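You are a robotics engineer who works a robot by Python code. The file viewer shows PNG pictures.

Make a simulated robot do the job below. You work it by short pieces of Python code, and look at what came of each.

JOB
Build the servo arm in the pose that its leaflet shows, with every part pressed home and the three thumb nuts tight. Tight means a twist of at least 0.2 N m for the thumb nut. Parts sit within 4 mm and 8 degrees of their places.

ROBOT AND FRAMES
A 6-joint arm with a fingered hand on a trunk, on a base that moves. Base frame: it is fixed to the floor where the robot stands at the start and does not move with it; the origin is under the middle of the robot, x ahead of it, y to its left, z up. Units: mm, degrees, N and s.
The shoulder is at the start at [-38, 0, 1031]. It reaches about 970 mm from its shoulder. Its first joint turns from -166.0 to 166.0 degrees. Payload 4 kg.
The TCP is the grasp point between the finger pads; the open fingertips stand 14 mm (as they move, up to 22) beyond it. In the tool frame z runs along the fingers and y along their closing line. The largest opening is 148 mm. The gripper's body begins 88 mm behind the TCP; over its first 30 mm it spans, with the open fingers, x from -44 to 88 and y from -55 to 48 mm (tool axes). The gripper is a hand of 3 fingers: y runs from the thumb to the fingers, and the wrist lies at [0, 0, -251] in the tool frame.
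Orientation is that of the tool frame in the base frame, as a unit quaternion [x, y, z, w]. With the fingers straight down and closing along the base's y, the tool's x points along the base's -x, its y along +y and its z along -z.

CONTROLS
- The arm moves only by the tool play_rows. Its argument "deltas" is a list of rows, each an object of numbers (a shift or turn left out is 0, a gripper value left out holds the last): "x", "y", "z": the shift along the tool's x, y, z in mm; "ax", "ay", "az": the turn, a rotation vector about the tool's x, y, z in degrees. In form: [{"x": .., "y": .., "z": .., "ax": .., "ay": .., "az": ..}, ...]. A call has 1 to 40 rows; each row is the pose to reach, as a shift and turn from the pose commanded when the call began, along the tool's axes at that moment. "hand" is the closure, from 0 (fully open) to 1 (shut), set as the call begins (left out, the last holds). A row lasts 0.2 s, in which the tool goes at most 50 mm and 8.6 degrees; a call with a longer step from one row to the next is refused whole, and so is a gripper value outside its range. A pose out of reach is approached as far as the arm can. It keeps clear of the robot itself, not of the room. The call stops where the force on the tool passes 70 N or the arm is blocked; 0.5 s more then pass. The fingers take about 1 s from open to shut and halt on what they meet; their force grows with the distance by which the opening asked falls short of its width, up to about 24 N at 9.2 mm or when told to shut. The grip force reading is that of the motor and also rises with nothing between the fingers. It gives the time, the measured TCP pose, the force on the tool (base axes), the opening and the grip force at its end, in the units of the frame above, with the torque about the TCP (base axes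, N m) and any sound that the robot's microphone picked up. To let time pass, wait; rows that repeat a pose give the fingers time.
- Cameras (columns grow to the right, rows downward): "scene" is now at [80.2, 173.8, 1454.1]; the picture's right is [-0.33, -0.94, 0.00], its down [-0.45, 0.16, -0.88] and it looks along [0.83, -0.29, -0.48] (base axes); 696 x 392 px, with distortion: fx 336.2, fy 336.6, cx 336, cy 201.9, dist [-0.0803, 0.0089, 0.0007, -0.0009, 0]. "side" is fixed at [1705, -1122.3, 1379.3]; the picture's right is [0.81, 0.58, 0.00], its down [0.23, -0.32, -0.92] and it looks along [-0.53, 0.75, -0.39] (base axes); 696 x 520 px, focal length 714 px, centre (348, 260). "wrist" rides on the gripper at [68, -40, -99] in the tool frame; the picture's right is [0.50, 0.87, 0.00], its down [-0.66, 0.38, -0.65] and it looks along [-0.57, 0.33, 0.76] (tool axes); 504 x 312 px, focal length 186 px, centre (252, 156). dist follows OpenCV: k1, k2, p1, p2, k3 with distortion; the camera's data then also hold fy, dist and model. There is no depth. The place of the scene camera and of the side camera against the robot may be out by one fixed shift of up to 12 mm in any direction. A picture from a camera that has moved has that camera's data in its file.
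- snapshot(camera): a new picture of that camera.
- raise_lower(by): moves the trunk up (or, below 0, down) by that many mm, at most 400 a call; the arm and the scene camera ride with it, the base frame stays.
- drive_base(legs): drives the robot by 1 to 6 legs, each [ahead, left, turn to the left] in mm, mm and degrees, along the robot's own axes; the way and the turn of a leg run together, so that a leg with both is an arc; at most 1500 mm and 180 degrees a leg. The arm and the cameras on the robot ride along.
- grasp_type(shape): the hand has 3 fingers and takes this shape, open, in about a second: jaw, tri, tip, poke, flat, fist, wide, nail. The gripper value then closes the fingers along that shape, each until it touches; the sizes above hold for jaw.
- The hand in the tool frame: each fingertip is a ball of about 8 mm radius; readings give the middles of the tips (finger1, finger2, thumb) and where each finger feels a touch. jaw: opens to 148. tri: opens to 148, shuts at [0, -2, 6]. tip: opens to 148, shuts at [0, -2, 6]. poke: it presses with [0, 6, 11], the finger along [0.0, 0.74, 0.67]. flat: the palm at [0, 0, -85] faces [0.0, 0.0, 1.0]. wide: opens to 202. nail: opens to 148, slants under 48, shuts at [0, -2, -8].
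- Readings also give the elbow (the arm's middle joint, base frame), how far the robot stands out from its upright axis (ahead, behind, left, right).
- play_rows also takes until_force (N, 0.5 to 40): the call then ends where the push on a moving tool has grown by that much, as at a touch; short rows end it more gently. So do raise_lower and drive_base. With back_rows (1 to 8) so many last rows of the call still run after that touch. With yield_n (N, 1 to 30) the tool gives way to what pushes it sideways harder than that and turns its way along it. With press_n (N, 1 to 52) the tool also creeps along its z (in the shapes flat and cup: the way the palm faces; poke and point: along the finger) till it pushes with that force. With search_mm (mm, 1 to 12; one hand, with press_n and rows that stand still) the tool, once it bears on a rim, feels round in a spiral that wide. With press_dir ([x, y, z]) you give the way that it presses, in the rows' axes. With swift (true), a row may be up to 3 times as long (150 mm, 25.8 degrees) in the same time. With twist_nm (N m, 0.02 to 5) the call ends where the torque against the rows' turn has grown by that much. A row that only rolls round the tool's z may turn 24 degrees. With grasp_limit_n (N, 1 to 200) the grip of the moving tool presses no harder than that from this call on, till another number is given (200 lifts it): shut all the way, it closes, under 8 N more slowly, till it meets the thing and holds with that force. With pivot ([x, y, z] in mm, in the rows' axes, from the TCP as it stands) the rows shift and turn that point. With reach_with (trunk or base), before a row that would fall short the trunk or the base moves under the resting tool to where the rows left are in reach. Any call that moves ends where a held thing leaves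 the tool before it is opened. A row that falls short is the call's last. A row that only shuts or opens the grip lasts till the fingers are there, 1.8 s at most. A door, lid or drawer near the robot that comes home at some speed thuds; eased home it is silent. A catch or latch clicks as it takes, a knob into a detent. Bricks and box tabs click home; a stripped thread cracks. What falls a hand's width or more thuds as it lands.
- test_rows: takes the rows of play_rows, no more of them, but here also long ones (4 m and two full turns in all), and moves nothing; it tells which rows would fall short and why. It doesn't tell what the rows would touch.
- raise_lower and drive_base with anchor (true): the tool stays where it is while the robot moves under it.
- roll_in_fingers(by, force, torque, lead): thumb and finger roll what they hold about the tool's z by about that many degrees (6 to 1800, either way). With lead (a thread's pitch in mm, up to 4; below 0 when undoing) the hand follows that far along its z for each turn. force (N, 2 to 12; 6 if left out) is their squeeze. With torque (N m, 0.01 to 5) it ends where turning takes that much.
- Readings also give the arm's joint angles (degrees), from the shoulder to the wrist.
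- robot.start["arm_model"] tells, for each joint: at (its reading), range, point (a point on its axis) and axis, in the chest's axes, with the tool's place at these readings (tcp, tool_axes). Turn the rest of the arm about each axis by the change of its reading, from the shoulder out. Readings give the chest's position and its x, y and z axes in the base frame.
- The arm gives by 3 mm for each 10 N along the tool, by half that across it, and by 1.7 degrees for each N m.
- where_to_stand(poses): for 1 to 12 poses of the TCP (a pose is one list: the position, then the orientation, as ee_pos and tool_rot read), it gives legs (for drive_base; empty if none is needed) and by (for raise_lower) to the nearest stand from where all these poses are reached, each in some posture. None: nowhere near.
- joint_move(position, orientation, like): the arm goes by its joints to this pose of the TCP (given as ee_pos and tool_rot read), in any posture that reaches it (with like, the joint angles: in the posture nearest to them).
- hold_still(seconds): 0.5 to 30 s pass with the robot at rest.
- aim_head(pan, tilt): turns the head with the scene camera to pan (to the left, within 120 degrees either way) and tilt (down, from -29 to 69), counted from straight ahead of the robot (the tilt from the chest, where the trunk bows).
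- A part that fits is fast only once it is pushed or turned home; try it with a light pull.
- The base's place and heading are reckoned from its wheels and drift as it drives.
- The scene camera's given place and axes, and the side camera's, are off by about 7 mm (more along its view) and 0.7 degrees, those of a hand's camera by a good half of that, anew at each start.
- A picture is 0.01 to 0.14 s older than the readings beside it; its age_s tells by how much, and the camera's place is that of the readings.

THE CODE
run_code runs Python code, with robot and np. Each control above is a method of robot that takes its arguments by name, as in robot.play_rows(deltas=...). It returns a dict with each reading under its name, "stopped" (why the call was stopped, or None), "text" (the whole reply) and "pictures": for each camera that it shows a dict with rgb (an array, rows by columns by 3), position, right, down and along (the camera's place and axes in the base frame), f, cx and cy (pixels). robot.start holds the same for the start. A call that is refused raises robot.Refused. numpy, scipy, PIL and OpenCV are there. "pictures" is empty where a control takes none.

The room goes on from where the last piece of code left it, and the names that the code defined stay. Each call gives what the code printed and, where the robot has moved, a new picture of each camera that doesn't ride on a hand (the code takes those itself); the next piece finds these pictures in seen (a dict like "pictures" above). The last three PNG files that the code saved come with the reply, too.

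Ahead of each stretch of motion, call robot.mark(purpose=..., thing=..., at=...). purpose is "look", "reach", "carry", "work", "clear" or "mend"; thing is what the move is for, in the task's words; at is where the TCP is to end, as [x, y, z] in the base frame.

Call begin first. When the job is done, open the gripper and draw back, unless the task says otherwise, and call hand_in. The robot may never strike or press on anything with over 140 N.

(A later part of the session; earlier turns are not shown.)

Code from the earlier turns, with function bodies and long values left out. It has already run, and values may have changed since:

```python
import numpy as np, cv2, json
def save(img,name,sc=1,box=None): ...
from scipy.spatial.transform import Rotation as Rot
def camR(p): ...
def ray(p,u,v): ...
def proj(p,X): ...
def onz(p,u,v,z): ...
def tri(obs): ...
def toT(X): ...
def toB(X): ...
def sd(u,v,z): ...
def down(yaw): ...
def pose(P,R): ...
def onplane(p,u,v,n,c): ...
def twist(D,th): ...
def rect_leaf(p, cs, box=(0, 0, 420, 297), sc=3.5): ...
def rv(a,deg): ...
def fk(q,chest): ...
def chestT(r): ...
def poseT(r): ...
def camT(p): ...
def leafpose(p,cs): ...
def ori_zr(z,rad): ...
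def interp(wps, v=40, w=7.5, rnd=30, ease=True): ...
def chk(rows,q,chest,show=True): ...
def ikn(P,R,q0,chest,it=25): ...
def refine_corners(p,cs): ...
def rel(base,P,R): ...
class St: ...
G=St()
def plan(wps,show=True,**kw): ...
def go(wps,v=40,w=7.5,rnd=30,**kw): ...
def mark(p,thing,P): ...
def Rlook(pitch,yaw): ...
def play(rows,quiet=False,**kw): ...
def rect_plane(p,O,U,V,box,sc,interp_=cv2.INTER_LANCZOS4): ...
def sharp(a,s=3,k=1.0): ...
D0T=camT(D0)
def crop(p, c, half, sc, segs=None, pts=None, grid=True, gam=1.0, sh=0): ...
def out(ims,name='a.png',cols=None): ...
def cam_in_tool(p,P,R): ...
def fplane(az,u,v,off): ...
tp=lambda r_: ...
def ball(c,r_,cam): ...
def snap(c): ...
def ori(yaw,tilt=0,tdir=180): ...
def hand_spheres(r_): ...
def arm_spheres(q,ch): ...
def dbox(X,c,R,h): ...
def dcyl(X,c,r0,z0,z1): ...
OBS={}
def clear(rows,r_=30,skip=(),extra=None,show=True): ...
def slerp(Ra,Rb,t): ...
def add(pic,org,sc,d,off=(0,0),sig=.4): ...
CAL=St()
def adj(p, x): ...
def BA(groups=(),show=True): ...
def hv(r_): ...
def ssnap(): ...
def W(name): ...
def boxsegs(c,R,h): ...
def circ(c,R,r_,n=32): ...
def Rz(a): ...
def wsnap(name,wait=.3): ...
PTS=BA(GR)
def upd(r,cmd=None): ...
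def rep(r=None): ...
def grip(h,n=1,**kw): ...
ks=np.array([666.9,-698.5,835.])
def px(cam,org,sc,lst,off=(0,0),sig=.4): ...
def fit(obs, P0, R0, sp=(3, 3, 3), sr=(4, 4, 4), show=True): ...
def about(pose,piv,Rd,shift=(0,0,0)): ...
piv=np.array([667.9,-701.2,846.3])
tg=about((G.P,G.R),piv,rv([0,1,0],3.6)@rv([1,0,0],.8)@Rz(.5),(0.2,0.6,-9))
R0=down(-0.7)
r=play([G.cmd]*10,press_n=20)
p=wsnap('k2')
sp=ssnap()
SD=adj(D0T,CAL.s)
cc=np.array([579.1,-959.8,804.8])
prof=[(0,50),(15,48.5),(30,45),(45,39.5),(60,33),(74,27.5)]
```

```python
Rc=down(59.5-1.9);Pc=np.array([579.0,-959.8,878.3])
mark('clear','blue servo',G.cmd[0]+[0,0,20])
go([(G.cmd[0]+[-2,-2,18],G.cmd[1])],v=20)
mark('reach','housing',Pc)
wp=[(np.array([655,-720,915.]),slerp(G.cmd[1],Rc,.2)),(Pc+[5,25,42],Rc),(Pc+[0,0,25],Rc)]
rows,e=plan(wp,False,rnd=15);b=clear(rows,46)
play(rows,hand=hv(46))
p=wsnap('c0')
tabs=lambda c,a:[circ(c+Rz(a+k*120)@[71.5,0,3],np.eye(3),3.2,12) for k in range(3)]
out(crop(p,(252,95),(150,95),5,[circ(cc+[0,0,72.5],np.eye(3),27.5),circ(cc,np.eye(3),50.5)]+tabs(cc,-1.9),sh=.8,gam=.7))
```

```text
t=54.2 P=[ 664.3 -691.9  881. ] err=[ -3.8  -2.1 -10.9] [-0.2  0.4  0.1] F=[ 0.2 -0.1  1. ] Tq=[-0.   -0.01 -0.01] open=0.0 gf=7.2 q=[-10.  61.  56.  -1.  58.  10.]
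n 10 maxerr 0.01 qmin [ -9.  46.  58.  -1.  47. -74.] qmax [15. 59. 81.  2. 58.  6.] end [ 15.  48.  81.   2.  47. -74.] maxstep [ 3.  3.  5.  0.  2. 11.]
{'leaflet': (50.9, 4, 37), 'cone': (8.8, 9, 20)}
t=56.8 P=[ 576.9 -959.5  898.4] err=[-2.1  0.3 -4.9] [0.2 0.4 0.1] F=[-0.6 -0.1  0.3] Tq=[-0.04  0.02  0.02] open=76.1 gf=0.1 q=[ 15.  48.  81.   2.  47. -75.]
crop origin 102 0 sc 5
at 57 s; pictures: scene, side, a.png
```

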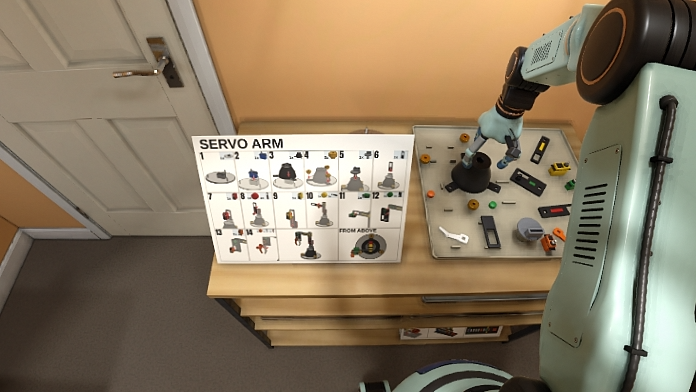

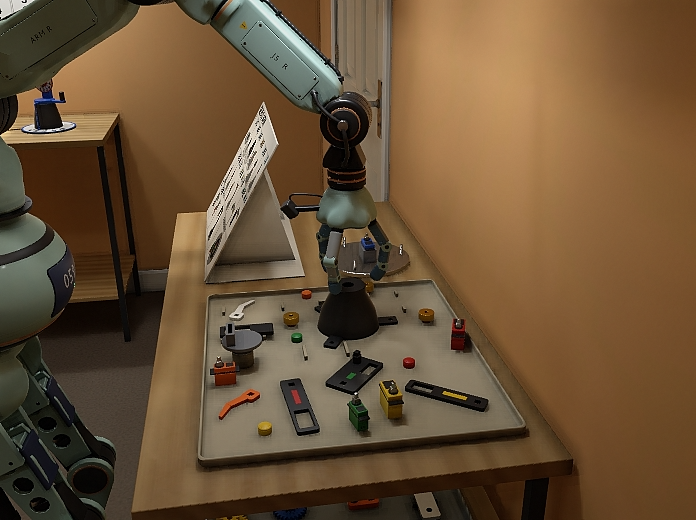

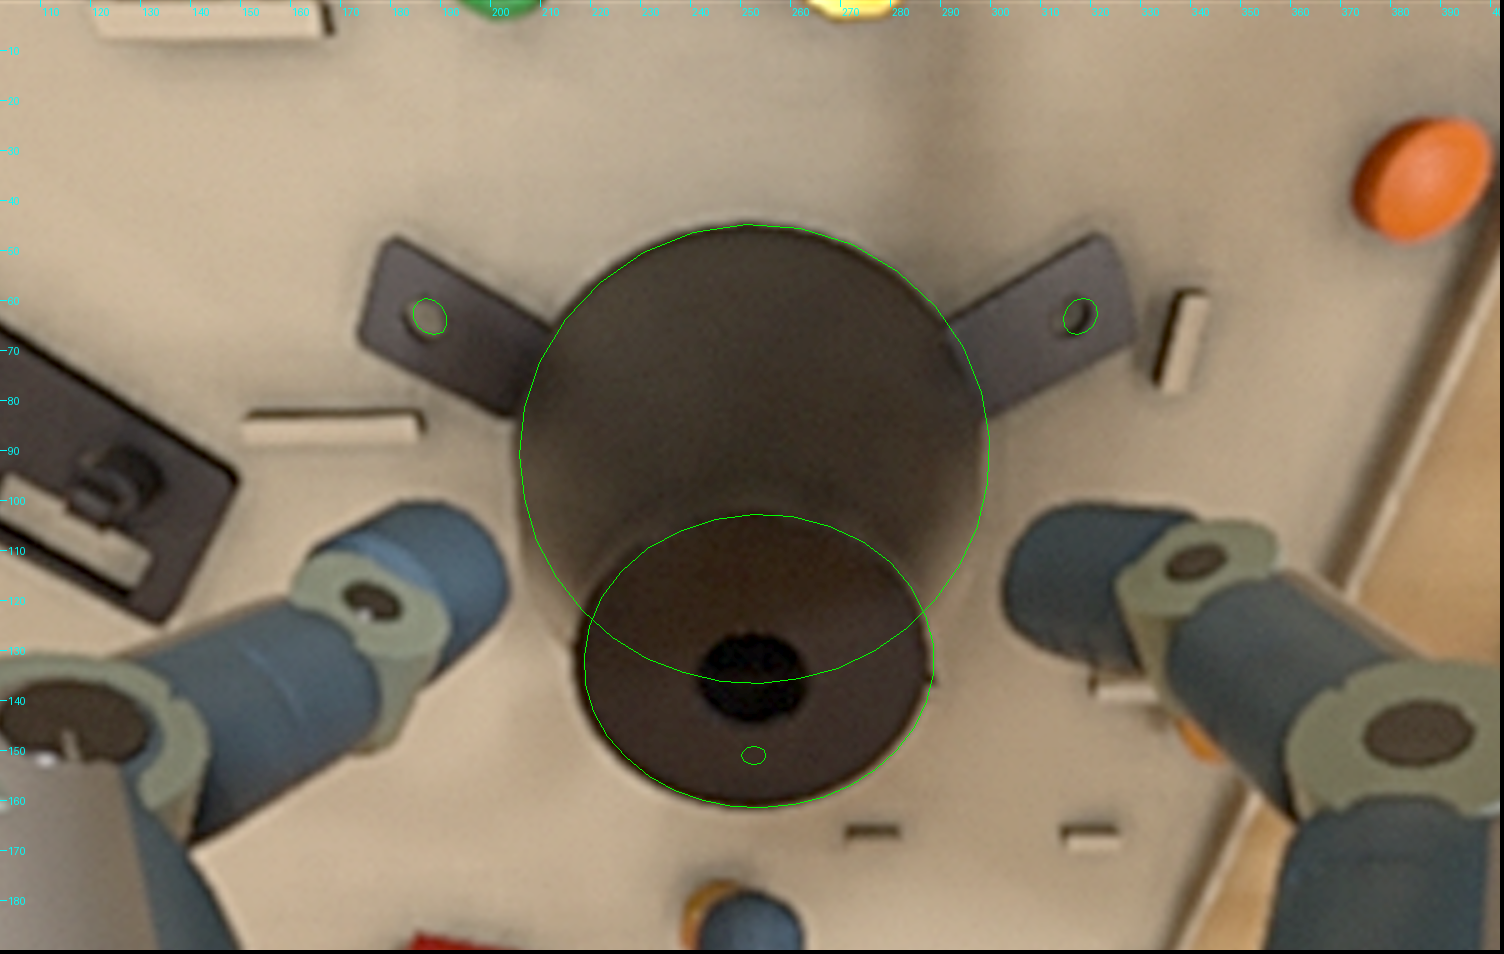

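```python
def upd(r,cmd=None):
    G.r=r;G.q=np.array(r['joint angles']);G.ch=chestT(r);G.P,G.R=poseT(r);G.F=toT(r['wrist_force']);G.Tq=toT(r['torque'])
    if cmd is not None and not r['stopped']:
        G.err=(G.P-cmd[0],np.degrees(Rot.from_matrix(G.R@cmd[1].T).as_rotvec()))
        g=1 if np.linalg.norm(G.err[0])>2.2 else .5
        G.cmd=(cmd[0]+g*G.err[0],slerp(cmd[1],G.R,g)) if np.linalg.norm(G.F)<2.2 else cmd
    else: G.cmd=(G.P.copy(),G.R.copy());G.err=(np.zeros(3),np.zeros(3))
G.cmd=(G.P.copy(),G.R.copy())
add('c0',(102,0),5,dict(tabR=(425,318),tabL=(1079,319),ocap=(1422,179)))
go([(Pc+[0,-.5,0],Rc)],v=15)
grip(1,grasp_limit_n=12)
P0=G.cmd[0].copy();Rp=down(59.5-0.7);pc=np.array([667.3,-691.0,808.7])
mark('carry','housing',pc+[0,0,73.5])
r=go([(P0+[0,0,25],Rc)],v=15);print(r['fingertips'])
p=wsnap('c1');out(crop(p,(252,110),(120,80),5,sh=.8,gam=.7))
```

```text
t=57.6 P=[ 577.8 -960.8  878.9] err=[-1.2 -0.5  0.6] [ 0.1 -0.1 -0.2] F=[-0.4  0.4 -0.1] Tq=[ 0.01 -0.    0.  ] open=76.1 gf=0.1 q=[ 15.  50.  81.   2.  44. -75.]
t=59.3 P=[ 577.8 -960.8  879.1] err=[-0.6 -0.3  0.5] [ 0.  -0.  -0.1] F=[0.8 0.5 0.5] Tq=[-0.02 -0.01  0.03] open=53.7 gf=12.3 q=[ 15.  50.  81.   2.  44. -75.] | mean force: [-0.11, -0.04, 0.06] | touch: [[26.1, 15.1, 4.8], [-23.6, 14.8, 4.6], [0.6, -27.5, 5.0]]
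  tips [[30.7, 17.4, 5.0], [-28.8, 17.4, 5.2], [-0.5, -32.6, 5.0]]
t=60.3 P=[ 579.2 -961.   902.6] err=[ 1.1 -0.3 -1.3] [-0.3 -0.4 -0.2] F=[ 0.2  0.1 -1.3] Tq=[0.   0.   0.01] open=53.6 gf=12.1 q=[ 15.  48.  81.   1.  46. -74.] | touch: [[25.4, 14.4, 4.8], [-24.0, 15.1, 4.8], [-1.2, -28.1, 5.2]]
[[31.5, 18.4, 6.0], [-28.8, 17.4, 5.2], [-0.5, -32.6, 5.0]]
crop origin 132 30 sc 5
at 60 s; pictures: scene, side, a.png
```

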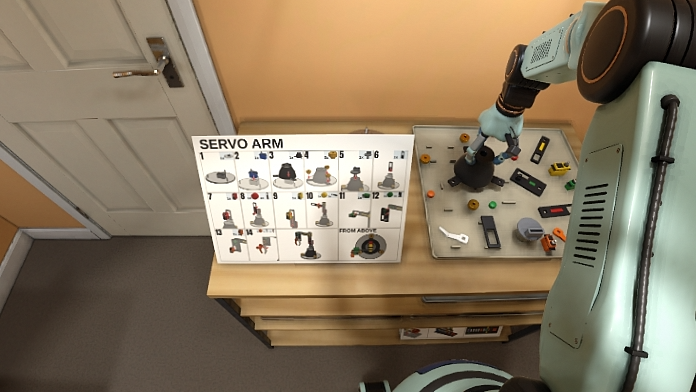

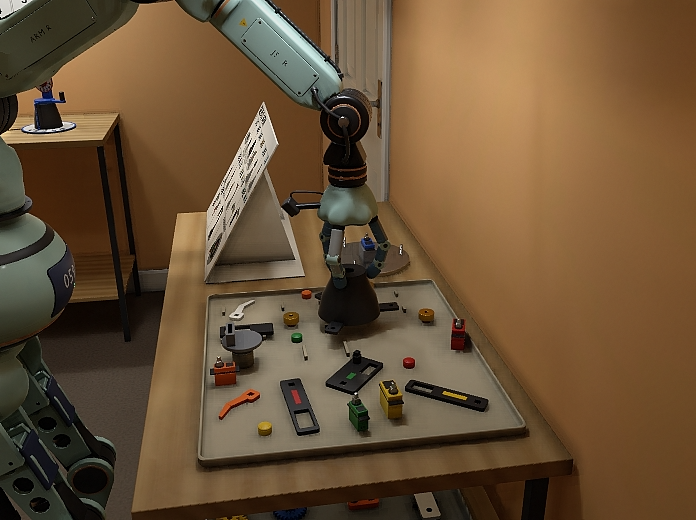

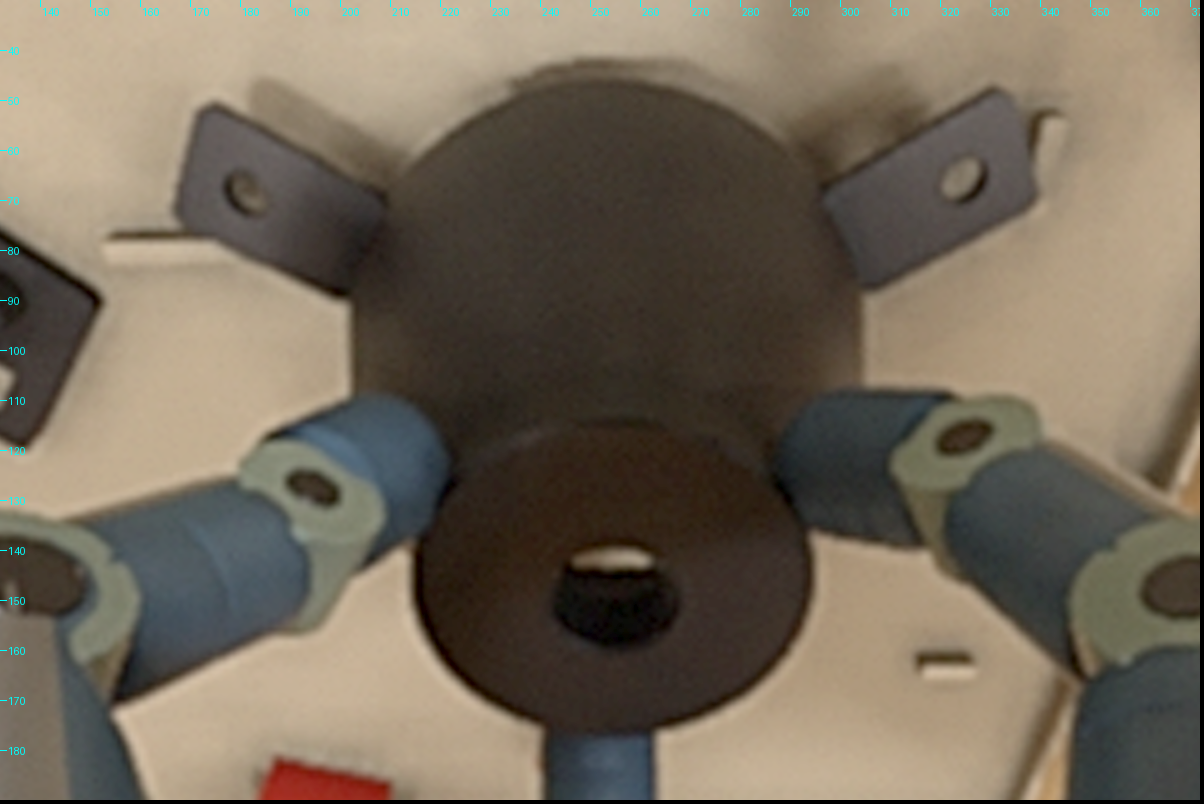

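```python
def toolpose(p):
    # tool pose as the wrist camera's (uncorrected) place gives it
    return p['P'],p['R']
TM=[Rz(a)@[71.5,0,3] for a in (0,120,240)]
o=px(p,(132,30),5,[(TM[2],(245,192)),(TM[1],(964,178)),((0,0,72.5),(615,596))])
Pcn,Rcn=fit(o,G.P-[0,0,74.3],Rz(-1.9),sp=(2,2,1.5),sr=(1.5,1.5,3))
class Held: pass
def hold(P,R): G.hP=G.R.T@(P-G.P);G.hR=G.R.T@R
def held(): return G.P+G.R@G.hP,G.R@G.hR
def tool_for(P,R): Rt=R@G.hR.T;return (np.array(P,float)-Rt@G.hP,Rt)
hold(Pcn,Rcn)
T1=tool_for(pc+[0,0,66],Rz(-.7));T2=tool_for(pc+[0,0,25],Rz(-.7))
wp=[(G.cmd[0]+[10,30,40],G.cmd[1]),(T1[0]+[-15,-60,2],T1[1]),T1,T2]
rows,e=plan(wp,False,v=32,rnd=10);b=clear(rows,36,skip=('cone',))
if e<1 and min(v[0] for v in b.values())>12:
    play(rows)
    p=wsnap('c2');sp=ssnap();Ph,Rh=held()
    ST=[np.array([738.1,-692,808.7]),np.array([631.9,-629.9,808.7]),np.array([630.1,-751.7,808.7])]
    sg=[circ(Ph+Rh@m,Rh,3.2,12) for m in TM]+[(np.array([s_,s_+[0,0,20]]),(255,255,0)) for s_ in ST]
    out([crop(p,(182,65),(25,25),12,sg,sh=.8,gam=.7),crop(p,(324,65),(25,25),12,sg,sh=.8,gam=.7),crop(sp,pc+[0,0,25],(42,25),12,sg,gam=.7)],cols=2)
```

```text
fit P [ 579.1 -961.2  829.8] d [-0.1 -0.2  1.5 -0.9 -0.5  0.8] +- [0.3 0.2 0.9 0.3 0.7 0.2] res [0.3 0.2 0.1]
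n 12 maxerr 0.0 qmin [-10.  44.  56.  -0.  48. -73.] qmax [ 14.  59.  81.   1.  64. -49.] end [-10.  59.  56.  -0.  60. -49.] maxstep [3. 2. 4. 0. 3. 3.]
{'leaflet': (48.3, 6, 37)}
t=63.1 P=[ 670.  -690.5  905.8] err=[ 2.   1.4 -0.6] [-0.2  0.1 -0.4] F=[-0.7  0.  -0.9] Tq=[-0.01  0.01  0.03] open=53.6 gf=12.1 q=[-10.  60.  55.  -0.  61. -48.] | touch: [[26.2, 15.5, 4.7], [-23.5, 14.7, 4.6], [0.3, -28.8, 5.0]]
crop origin 157 40 sc 12
crop origin 299 40 sc 12
crop origin 325 220 sc 12
at 63 s; pictures: scene, side, a.png
```

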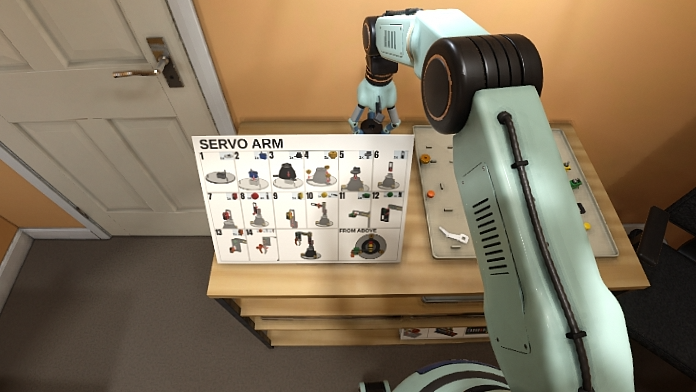

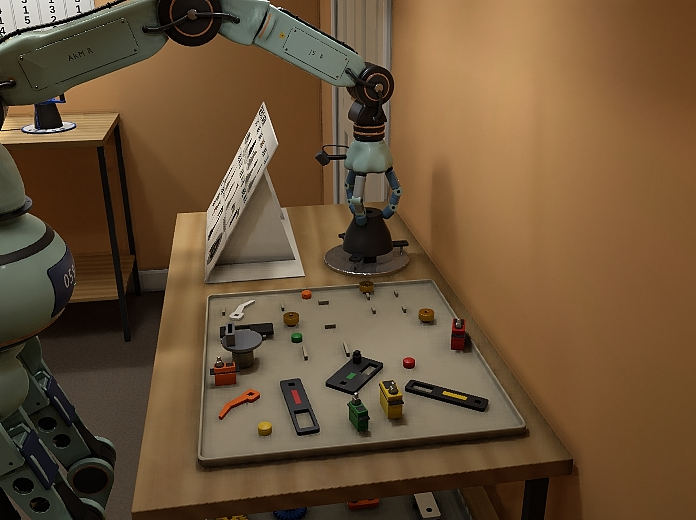

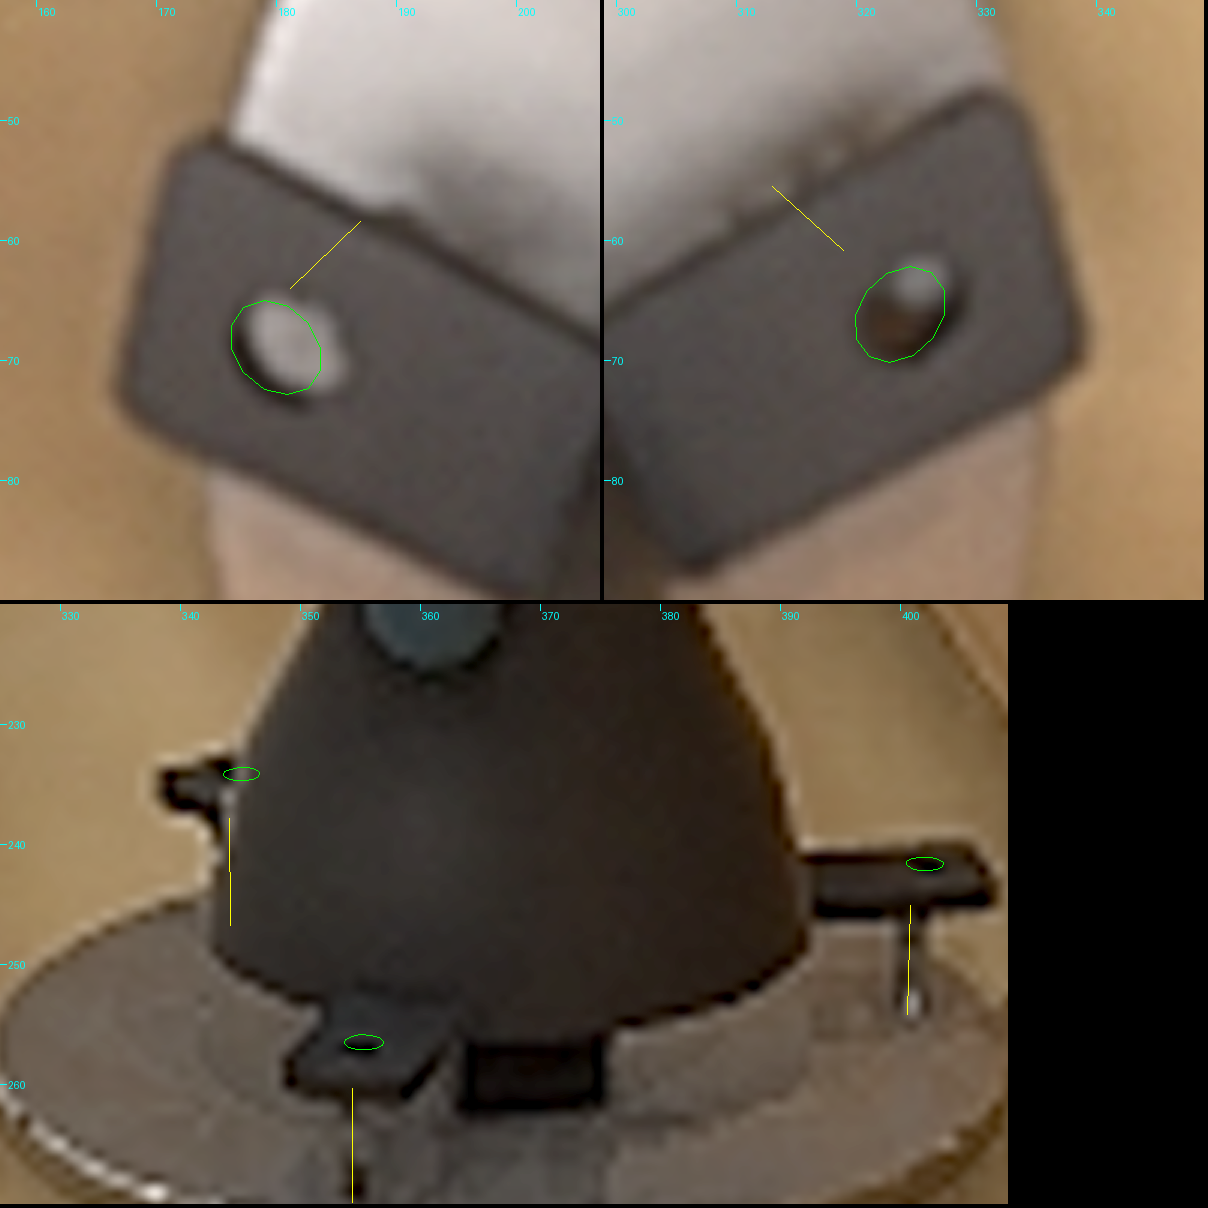

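```python
print(held()[0])
Ph,Rh=held()
go([(G.P+[666.9-Ph[0],-691.0-Ph[1],-3],G.R)],v=10)
mark('work','housing',G.P-[0,0,22])
def press(n,d=(0,0,-1.),rows=3,**kw):
    r=play([G.cmd]*rows,press_n=n,press_dir=[float(x) for x in G.cmd[1].T@np.array(d,float)],**kw);return r
r=press(10,search_mm=4);print(held()[0],r['fingertips'])
p=wsnap('c3');sp=ssnap()
out([crop(p,(182,65),(25,25),10,sh=.8,gam=.7),crop(p,(324,65),(25,25),10,sh=.8,gam=.7),crop(sp,pc+[0,0,15],(42,25),10,gam=.7)],cols=3)
```

```text
[ 669.08 -689.91  833.06]
t=63.6 P=[ 668.1 -693.6  905.8] err=[ 0.3 -2.   3. ] [ 0.  -0.3  0.1] F=[0.9 0.5 2.9] Tq=[ 0.01 -0.    0.  ] open=53.7 gf=11.8 q=[-10.  59.  56.  -0.  60. -48.] | touch: [[26.1, 14.5, 5.1], [-23.9, 15.0, 4.9], [-1.2, -28.1, 5.1]]
t=70.8 P=[ 669.6 -688.6  883.5] err=[0. 0. 0.] [0. 0. 0.] F=[-0.5  0.2  1.1] Tq=[ 0.04 -0.03 -0.02] open=54.4 gf=11.8 q=[-10.  62.  55.  -1.  59. -46.] | mean force: [0.18, -0.08, 3.39] | touch: [[26.0, 14.6, 5.1], [-24.8, 14.8, 5.0], [-0.7, -27.8, 5.0]] | the tool went since the first touch: [-1.9, 2.8, -22.1] | stopped in row 3: it sank and bears again, or is held from two sides; the commanded pose is now the measured one
[ 668.79 -688.01  810.75] [[30.3, 17.0, 5.1], [-28.8, 17.4, 5.2], [-0.5, -32.6, 5.0]]
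crop origin 157 40 sc 10
crop origin 299 40 sc 10
crop origin 325 225 sc 10
at 71 s; pictures: scene, side, a.png
```

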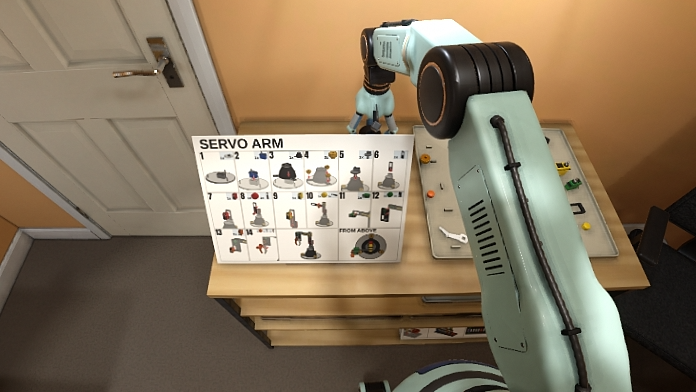

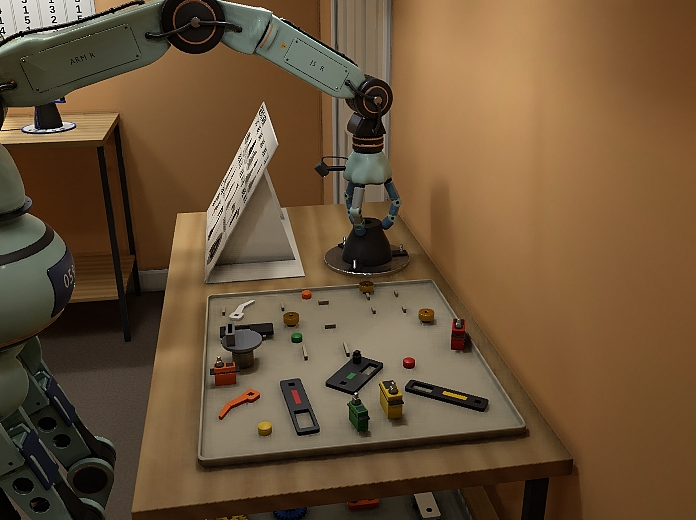

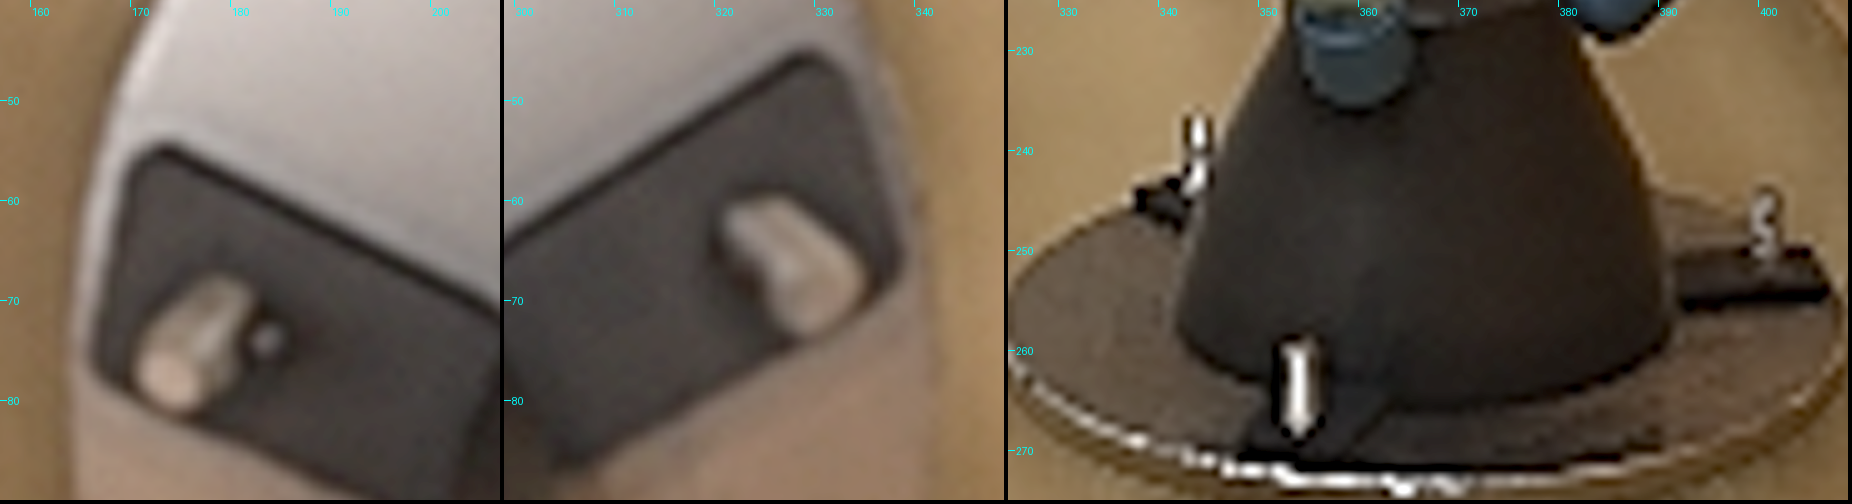

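```python
def lineplane(p,a,b):
    o,d1=ray(p,*a);_,d2=ray(p,*b);n=np.cross(d1,d2);return n/np.linalg.norm(n),o@n/np.linalg.norm(n)
n_,c_=lineplane(W('b0'),(130+1000/7,-2+835/7),(130+1540/7,-2+797/7))
for X,Y in [(1342,580),(1490,262),(1183,925)]: print(onplane(W('c0'),102+X/5,Y/5,n_,c_))
for X,Y in [(400,250),(1400,177)]: print(onplane(SD,200+X/11,270+Y/11,[0,1,0],-825))
p=W('c0');nA=PTS['nutA']
def nutsegs(c,R=np.eye(3)): return [circ(c,R,13),circ(c-R[:,2]*11,R,13),circ(c-R[:,2]*17,R,7)]
out([crop(W('b0'),PTS['nutB'],22,12,nutsegs(PTS['nutB'])),crop(W('L1'),PTS['nutC'],22,12,nutsegs(PTS['nutC'])),crop(SD,PTS['nutC']-[0,0,8],15,17,nutsegs(PTS['nutC']))])
```

```text
[ 604.53 -824.43  806.28]
[ 541.77 -812.8   793.57]
[ 699.14 -843.64  828.41]
[ 400.23 -825.    814.82]
[ 565.45 -825.    813.32]
crop origin 134 -6 sc 12
crop origin 409 37 sc 12
crop origin 276 304 sc 17
at 71 s; pictures: a.png
```

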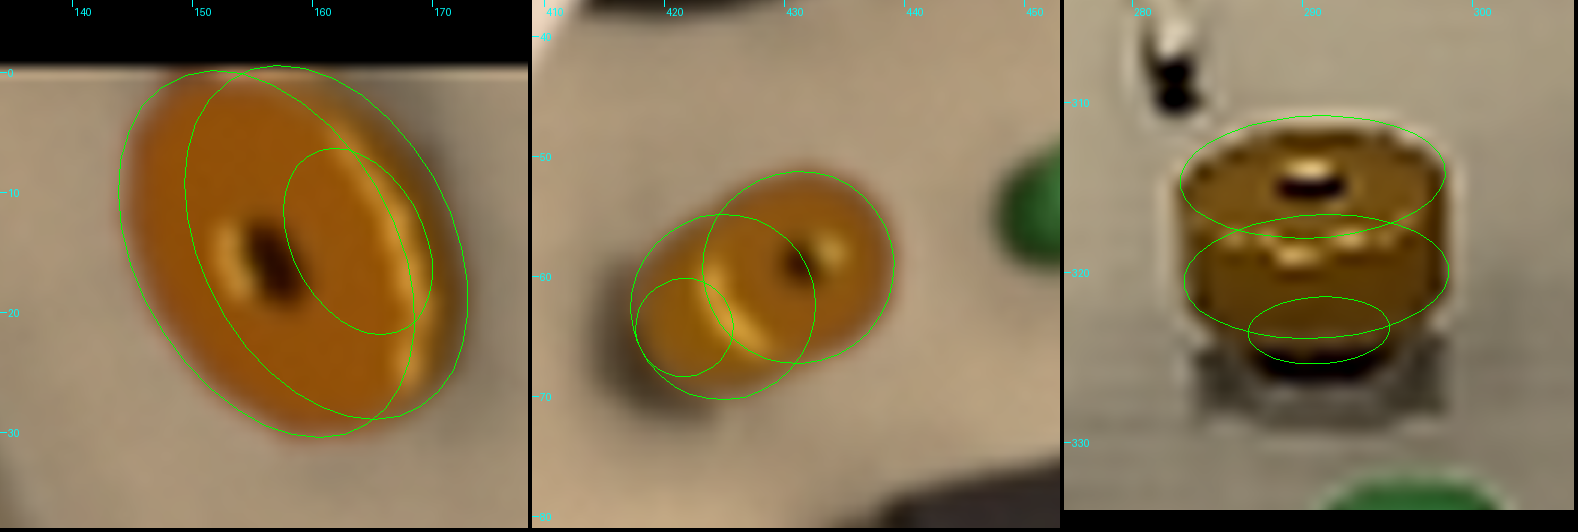

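```python
mark('clear','housing',G.P+[0,0,25])
r=robot.grasp_type(shape='tip');upd(r);rep();print(r['fingertips'])
pc=np.array([667.5,-689.5,810.3])
def dcone(X,c=None):
    c=pc if c is None else c
    rr=np.linalg.norm(X[:,:2]-c[:2],axis=1);h=X[:,2]-c[2]
    prof=np.array([(50.5,0),(48,15),(44.5,30),(38,45),(27.8,62),(27.8,72.5),(0,72.5)]);Q=np.stack([rr,h],1);d=np.full(len(X),1e9)
    for a,b in zip(prof[:-1],prof[1:]):
        t=np.clip((Q-a)@(b-a)/((b-a)@(b-a)),0,1);d=np.minimum(d,np.linalg.norm(Q-a-t[:,None]*(b-a),axis=1))
    ins=(h<72.5)&(rr<np.interp(h,prof[:-1,1],prof[:-1,0]));return np.where(ins,-d,d)
OBS['cone']=dcone
Rn=down(59.3);nC=PTS['nutC'];Pn=nC+[0,0,1]
mark('reach','thumb nut',Pn)
go([(G.cmd[0]+[0,0,28],Rn)],v=28)
wp=[(np.array([640,-790,915.]),Rn),(Pn+[10,15,60],Rn),(Pn+[0,0,30],Rn)]
rows,e=plan(wp,False,rnd=20);b=clear(rows,50)
play(rows,hand=hv(28));print(G.r['fingertips'])
p=wsnap('n0')
out(crop(p,(290,130),(130,100),5,nutsegs(nC)+nutsegs(nA),sh=.8,gam=.8))
```

```text
t=71.7 P=[ 667.8 -690.2  882.3] err=[0. 0. 0.] [0. 0. 0.] F=[-0.2 -0.4  0. ] Tq=[-0.01  0.01  0.03] open=135.6 gf=0.1 q=[-10.  62.  55.  -1.  59. -46.]
[[67.1, 39.6, 6.8], [-68.6, 38.8, 7.0], [-0.2, -79.9, 6.1]]
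t=72.5 P=[ 668.6 -689.5  910.5] err=[0.9 0.7 0.2] [0.2 0.3 0.1] F=[0.  0.1 0.8] Tq=[-0.02 -0.02 -0.02] open=148.0 gf=0.0 q=[-10.  59.  55.  -1.  61. -50.]
n 10 maxerr 0.01 qmin [ -8.  41.  59.  -1.  29. -78.] qmax [ 16.  57. 104.   3.  59. -51.] end [ 16.  43. 104.   3.  29. -78.] maxstep [3. 3. 7. 1. 5. 4.]
{'table': (36.8, 9, 9), 'cone': (16.6, 0, 9), 'turntable': (44.0, 9, 26)}
t=75.0 P=[ 485.2 -940.7  853.4] err=[-0.4  0.2  0.6] [0.1 0.1 0.1] F=[0.7 0.4 0.9] Tq=[ 0.01 -0.01 -0.06] open=40.6 gf=0.0 q=[ 16.  43. 104.   2.  29. -78.]
[[20.1, 12.0, 5.1], [-20.9, 12.3, 4.0], [0.7, -27.0, 5.5]]
crop origin 160 30 sc 5
at 75 s; pictures: scene, side, a.png
```

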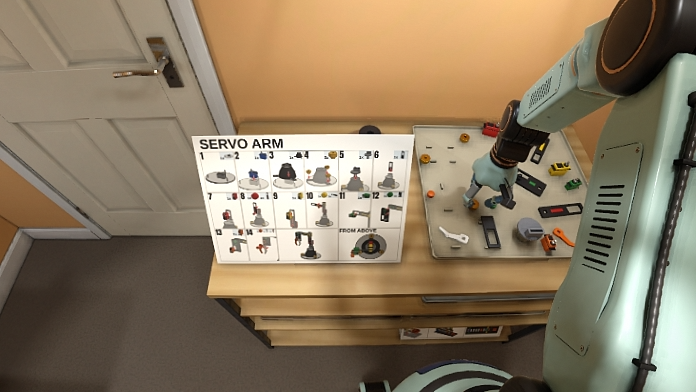

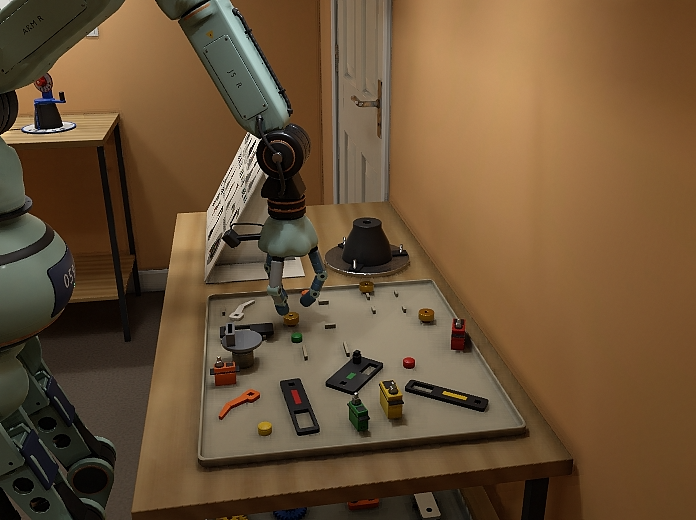

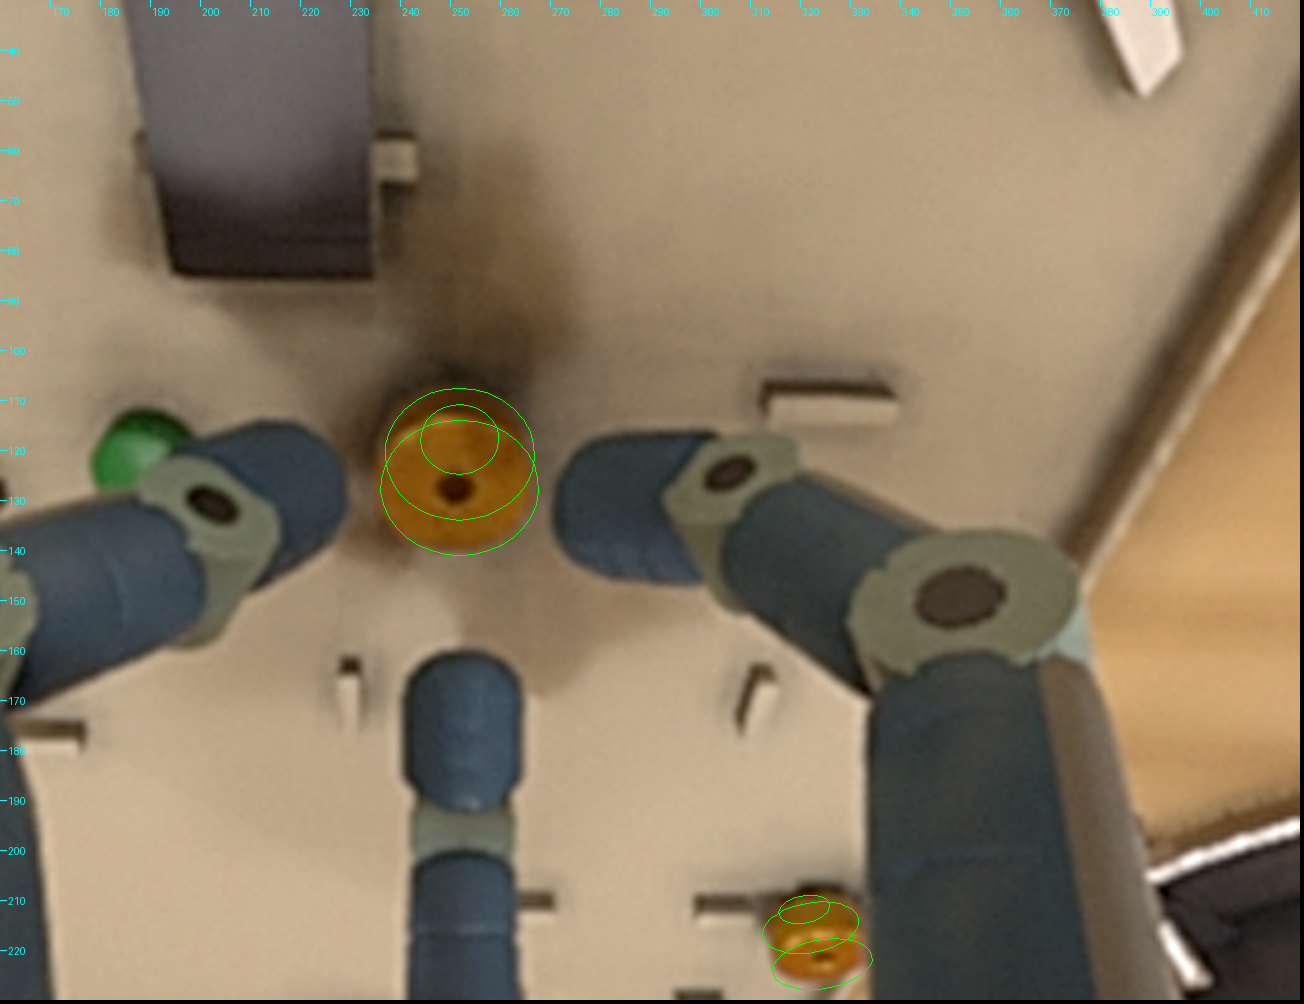

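```python
add('n0',(160,30),5,dict(nutC=(455,484),nutA=(822,955),brFL=(375,279),brFR=(172,274)))
nC=np.array([485.0,-941.5,821.5]);Pn=nC+Rn[:,1]*1.0+[0,0,0]
go([(Pn,Rn)],v=20,hand=hv(31))
grip(1,grasp_limit_n=8)
Pgrip=G.P.copy()
ST=[np.array([738.7,-690.3,810.3]),np.array([632.5,-627.7,810.3]),np.array([631,-750.3,810.3])]
hold(nC,np.eye(3))
Rs0=Rz(18)
T1=tool_for(ST[2]+[0,0,22.5+18+14],Rs0)
mark('carry','thumb nut',T1[0]-[0,0,25])
wp=[(G.cmd[0]+[0,0,35],Rn),(T1[0]+[-25,-35,10],T1[1]),T1]
rows,e=plan(wp,False,v=32,rnd=15);b=clear(rows,21)
play(rows);print(G.r['fingertips'])
p=wsnap('n1');sp=ssnap();Ph,Rh=held()
sg=nutsegs(Ph)+[(np.array([s_,s_+[0,0,22.5]]),(255,255,0)) for s_ in ST]
out([crop(p,(252,120),(45,45),9,sg,sh=.8,gam=.7),crop(sp,Ph-[0,0,22],(20,25),16,sg,gam=.7)])
```

```text
t=76.0 P=[ 486.6 -940.7  820.5] err=[ 1.1 -0.  -1. ] [-0.   0.2  0.1] F=[ 0.3 -0.6  0.7] Tq=[ 0.01 -0.02  0.03] open=45.7 gf=0.1 q=[ 15.  47. 103.   3.  26. -78.]
t=77.5 P=[ 486.7 -940.8  820.3] err=[ 0.6 -0.1 -0.7] [-0.   0.1  0.1] F=[-0.1  0.4  0.6] Tq=[-0.03 -0.01  0.  ] open=20.8 gf=5.3 q=[ 15.  47. 103.   3.  26. -78.] | mean force: [-0.14, -0.14, 0.03] | touch: [[11.9, 5.4, 6.2], [-10.7, 8.1, 5.6], [1.0, -12.4, 5.8]]
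  tips [[18.1, 10.5, 5.5], [-15.5, 9.3, 5.6], [-0.4, -17.1, 5.9]]
n 10 maxerr 0.0 qmin [ -5.  43.  70.  -1.  27. -78.] qmax [ 16.  56. 103.   3.  49. -73.] end [ -5.  56.  70.  -1.  49. -73.] maxstep [3. 3. 6. 1. 3. 2.]
{'table': (21.6, 0, 20), 'leaflet': (44.8, 9, 37), 'cone': (8.9, 9, 20), 'turntable': (53.3, 0, 25)}
t=79.9 P=[ 631.4 -749.   864.2] err=[-1.   0.   0.6] [-0.1 -0.3 -0.2] F=[-0.3 -0.4 -0.8] Tq=[-0.01  0.03 -0.02] open=21.2 gf=6.1 q=[ -5.  56.  71.  -1.  49. -72.] | touch: [[13.1, 7.0, 6.0], [-10.2, 9.0, 6.1], [0.7, -11.2, 5.8]]
[[18.1, 10.5, 5.5], [-15.3, 10.2, 4.8], [-0.4, -17.1, 5.9]]
crop origin 207 75 sc 9
crop origin 334 228 sc 16
at 80 s; pictures: scene, side, a.png
```

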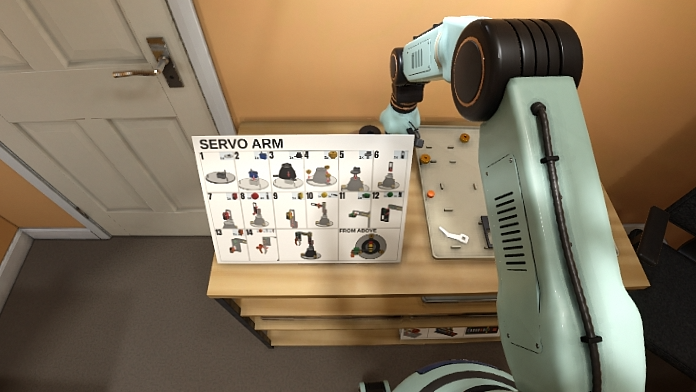

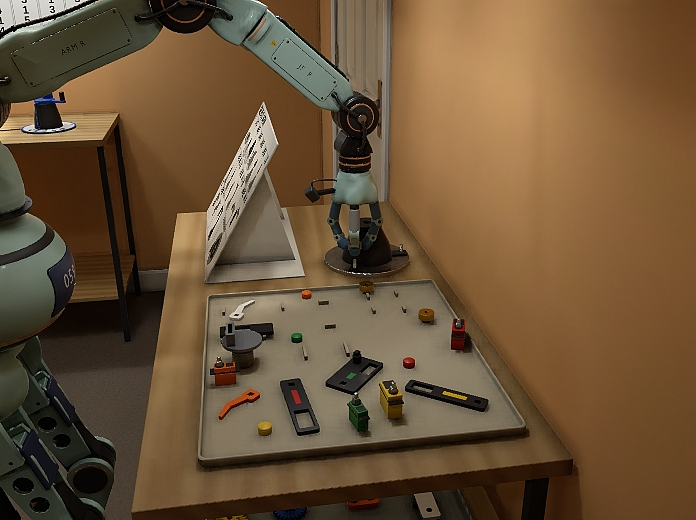

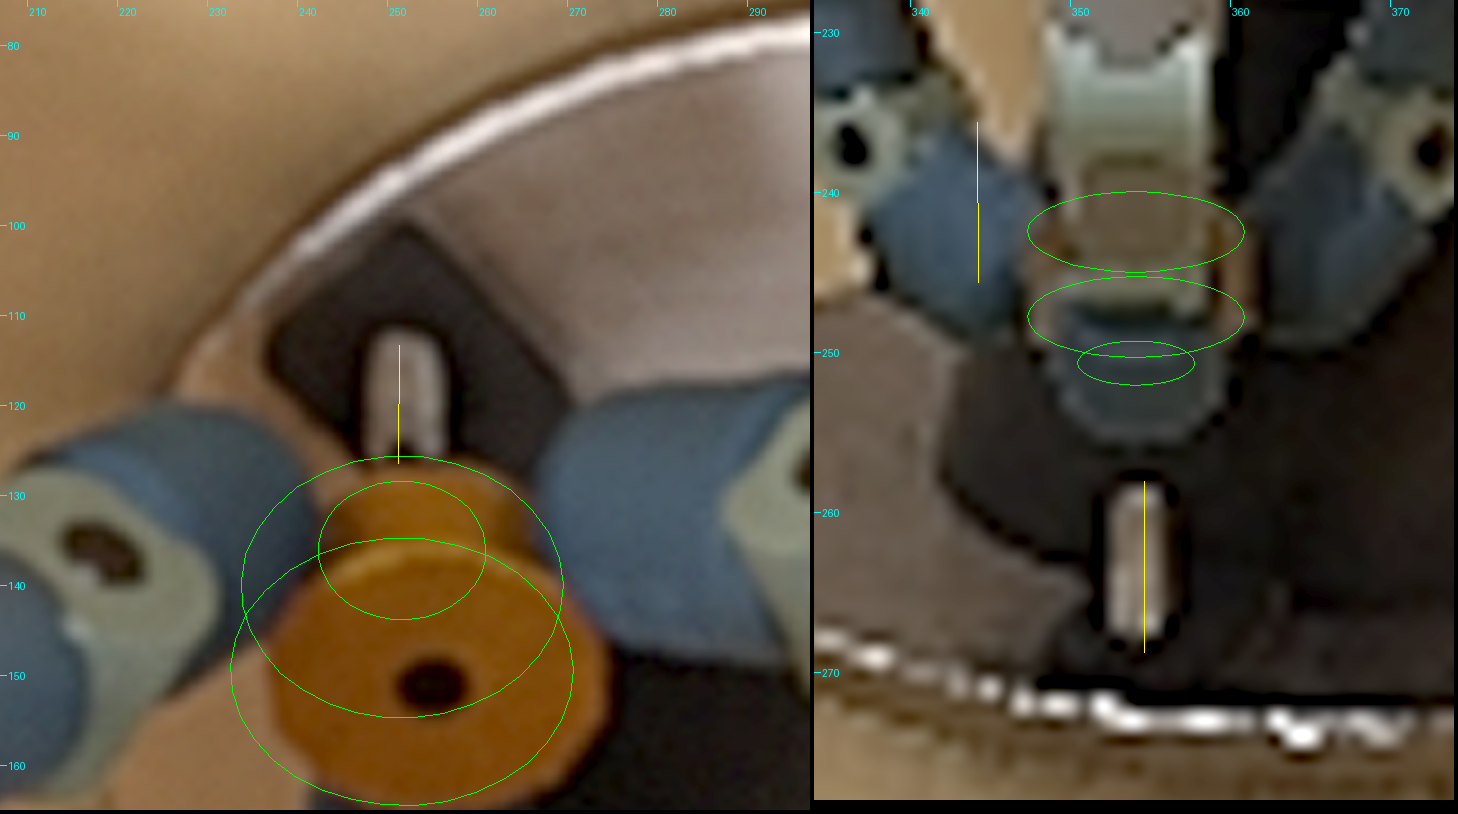

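```python
nt=onz(p,207+430/9,75+683/9,Ph[2]);print(nt,Ph)
sb=onz(p,207+405/9,75+362/9,814);print(sb, onplane(sp,334+(1141-814)/16,228+560/16,[0,1,0],sb[1]))
hold(nt,np.eye(3))
s2=np.array([(sb[0]+630.7)/2,sb[1],0])
T1=tool_for([s2[0],s2[1],854],np.eye(3))
go([T1],v=12)
r=play([(G.cmd[0]-[0,0,1.5*(i+1)],G.cmd[1]) for i in range(10)],until_force=2);print(held()[0],r['fingertips'])
p=wsnap('n2');sp=ssnap();Ph,Rh=held()
sg=nutsegs(Ph)+[(np.array([s_,s_+[0,0,22.5]]),(255,255,0)) for s_ in ST]
out([crop(p,(252,130),(35,40),10,sg,sh=.8,gam=.7),crop(sp,Ph-[0,0,15],(20,25),16,sg,gam=.7)])
```

```text
[ 629.56 -748.14  865.4 ] [ 629.99 -750.25  865.4 ]
[ 630.69 -749.78  814.  ] [ 630.67 -749.78  822.33]
t=80.6 P=[ 631.9 -750.6  853.2] err=[-0.6  0.1  0.4] [0.2 0.  0. ] F=[ 0.5 -0.1 -0.3] Tq=[ 0.    0.   -0.03] open=21.2 gf=5.7 q=[ -5.  57.  70.  -1.  48. -72.] | touch: [[12.4, 7.1, 6.5], [-10.5, 9.4, 5.9], [0.6, -11.2, 6.5]]
t=82.2 P=[ 632.1 -750.2  847. ] err=[0. 0. 0.] [0. 0. 0.] F=[-0.6 -0.4 -0.3] Tq=[-0.04 -0.03  0.02] open=20.8 gf=6.0 q=[ -5.  58.  70.  -1.  47. -72.] | touch: [[12.2, 7.4, 5.5], [-10.9, 8.6, 6.2], [1.1, -11.6, 5.8]] | stopped in row 6: the force on the tool changed by as much as was asked; the commanded pose now lies on the row's line, as far along as the tool got
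[ 630.26 -749.28  848.2 ] [[18.1, 10.5, 5.5], [-16.1, 10.8, 7.0], [-0.4, -17.1, 5.9]]
crop origin 217 90 sc 10
crop origin 334 233 sc 16
at 82 s; pictures: scene, side, a.png
```

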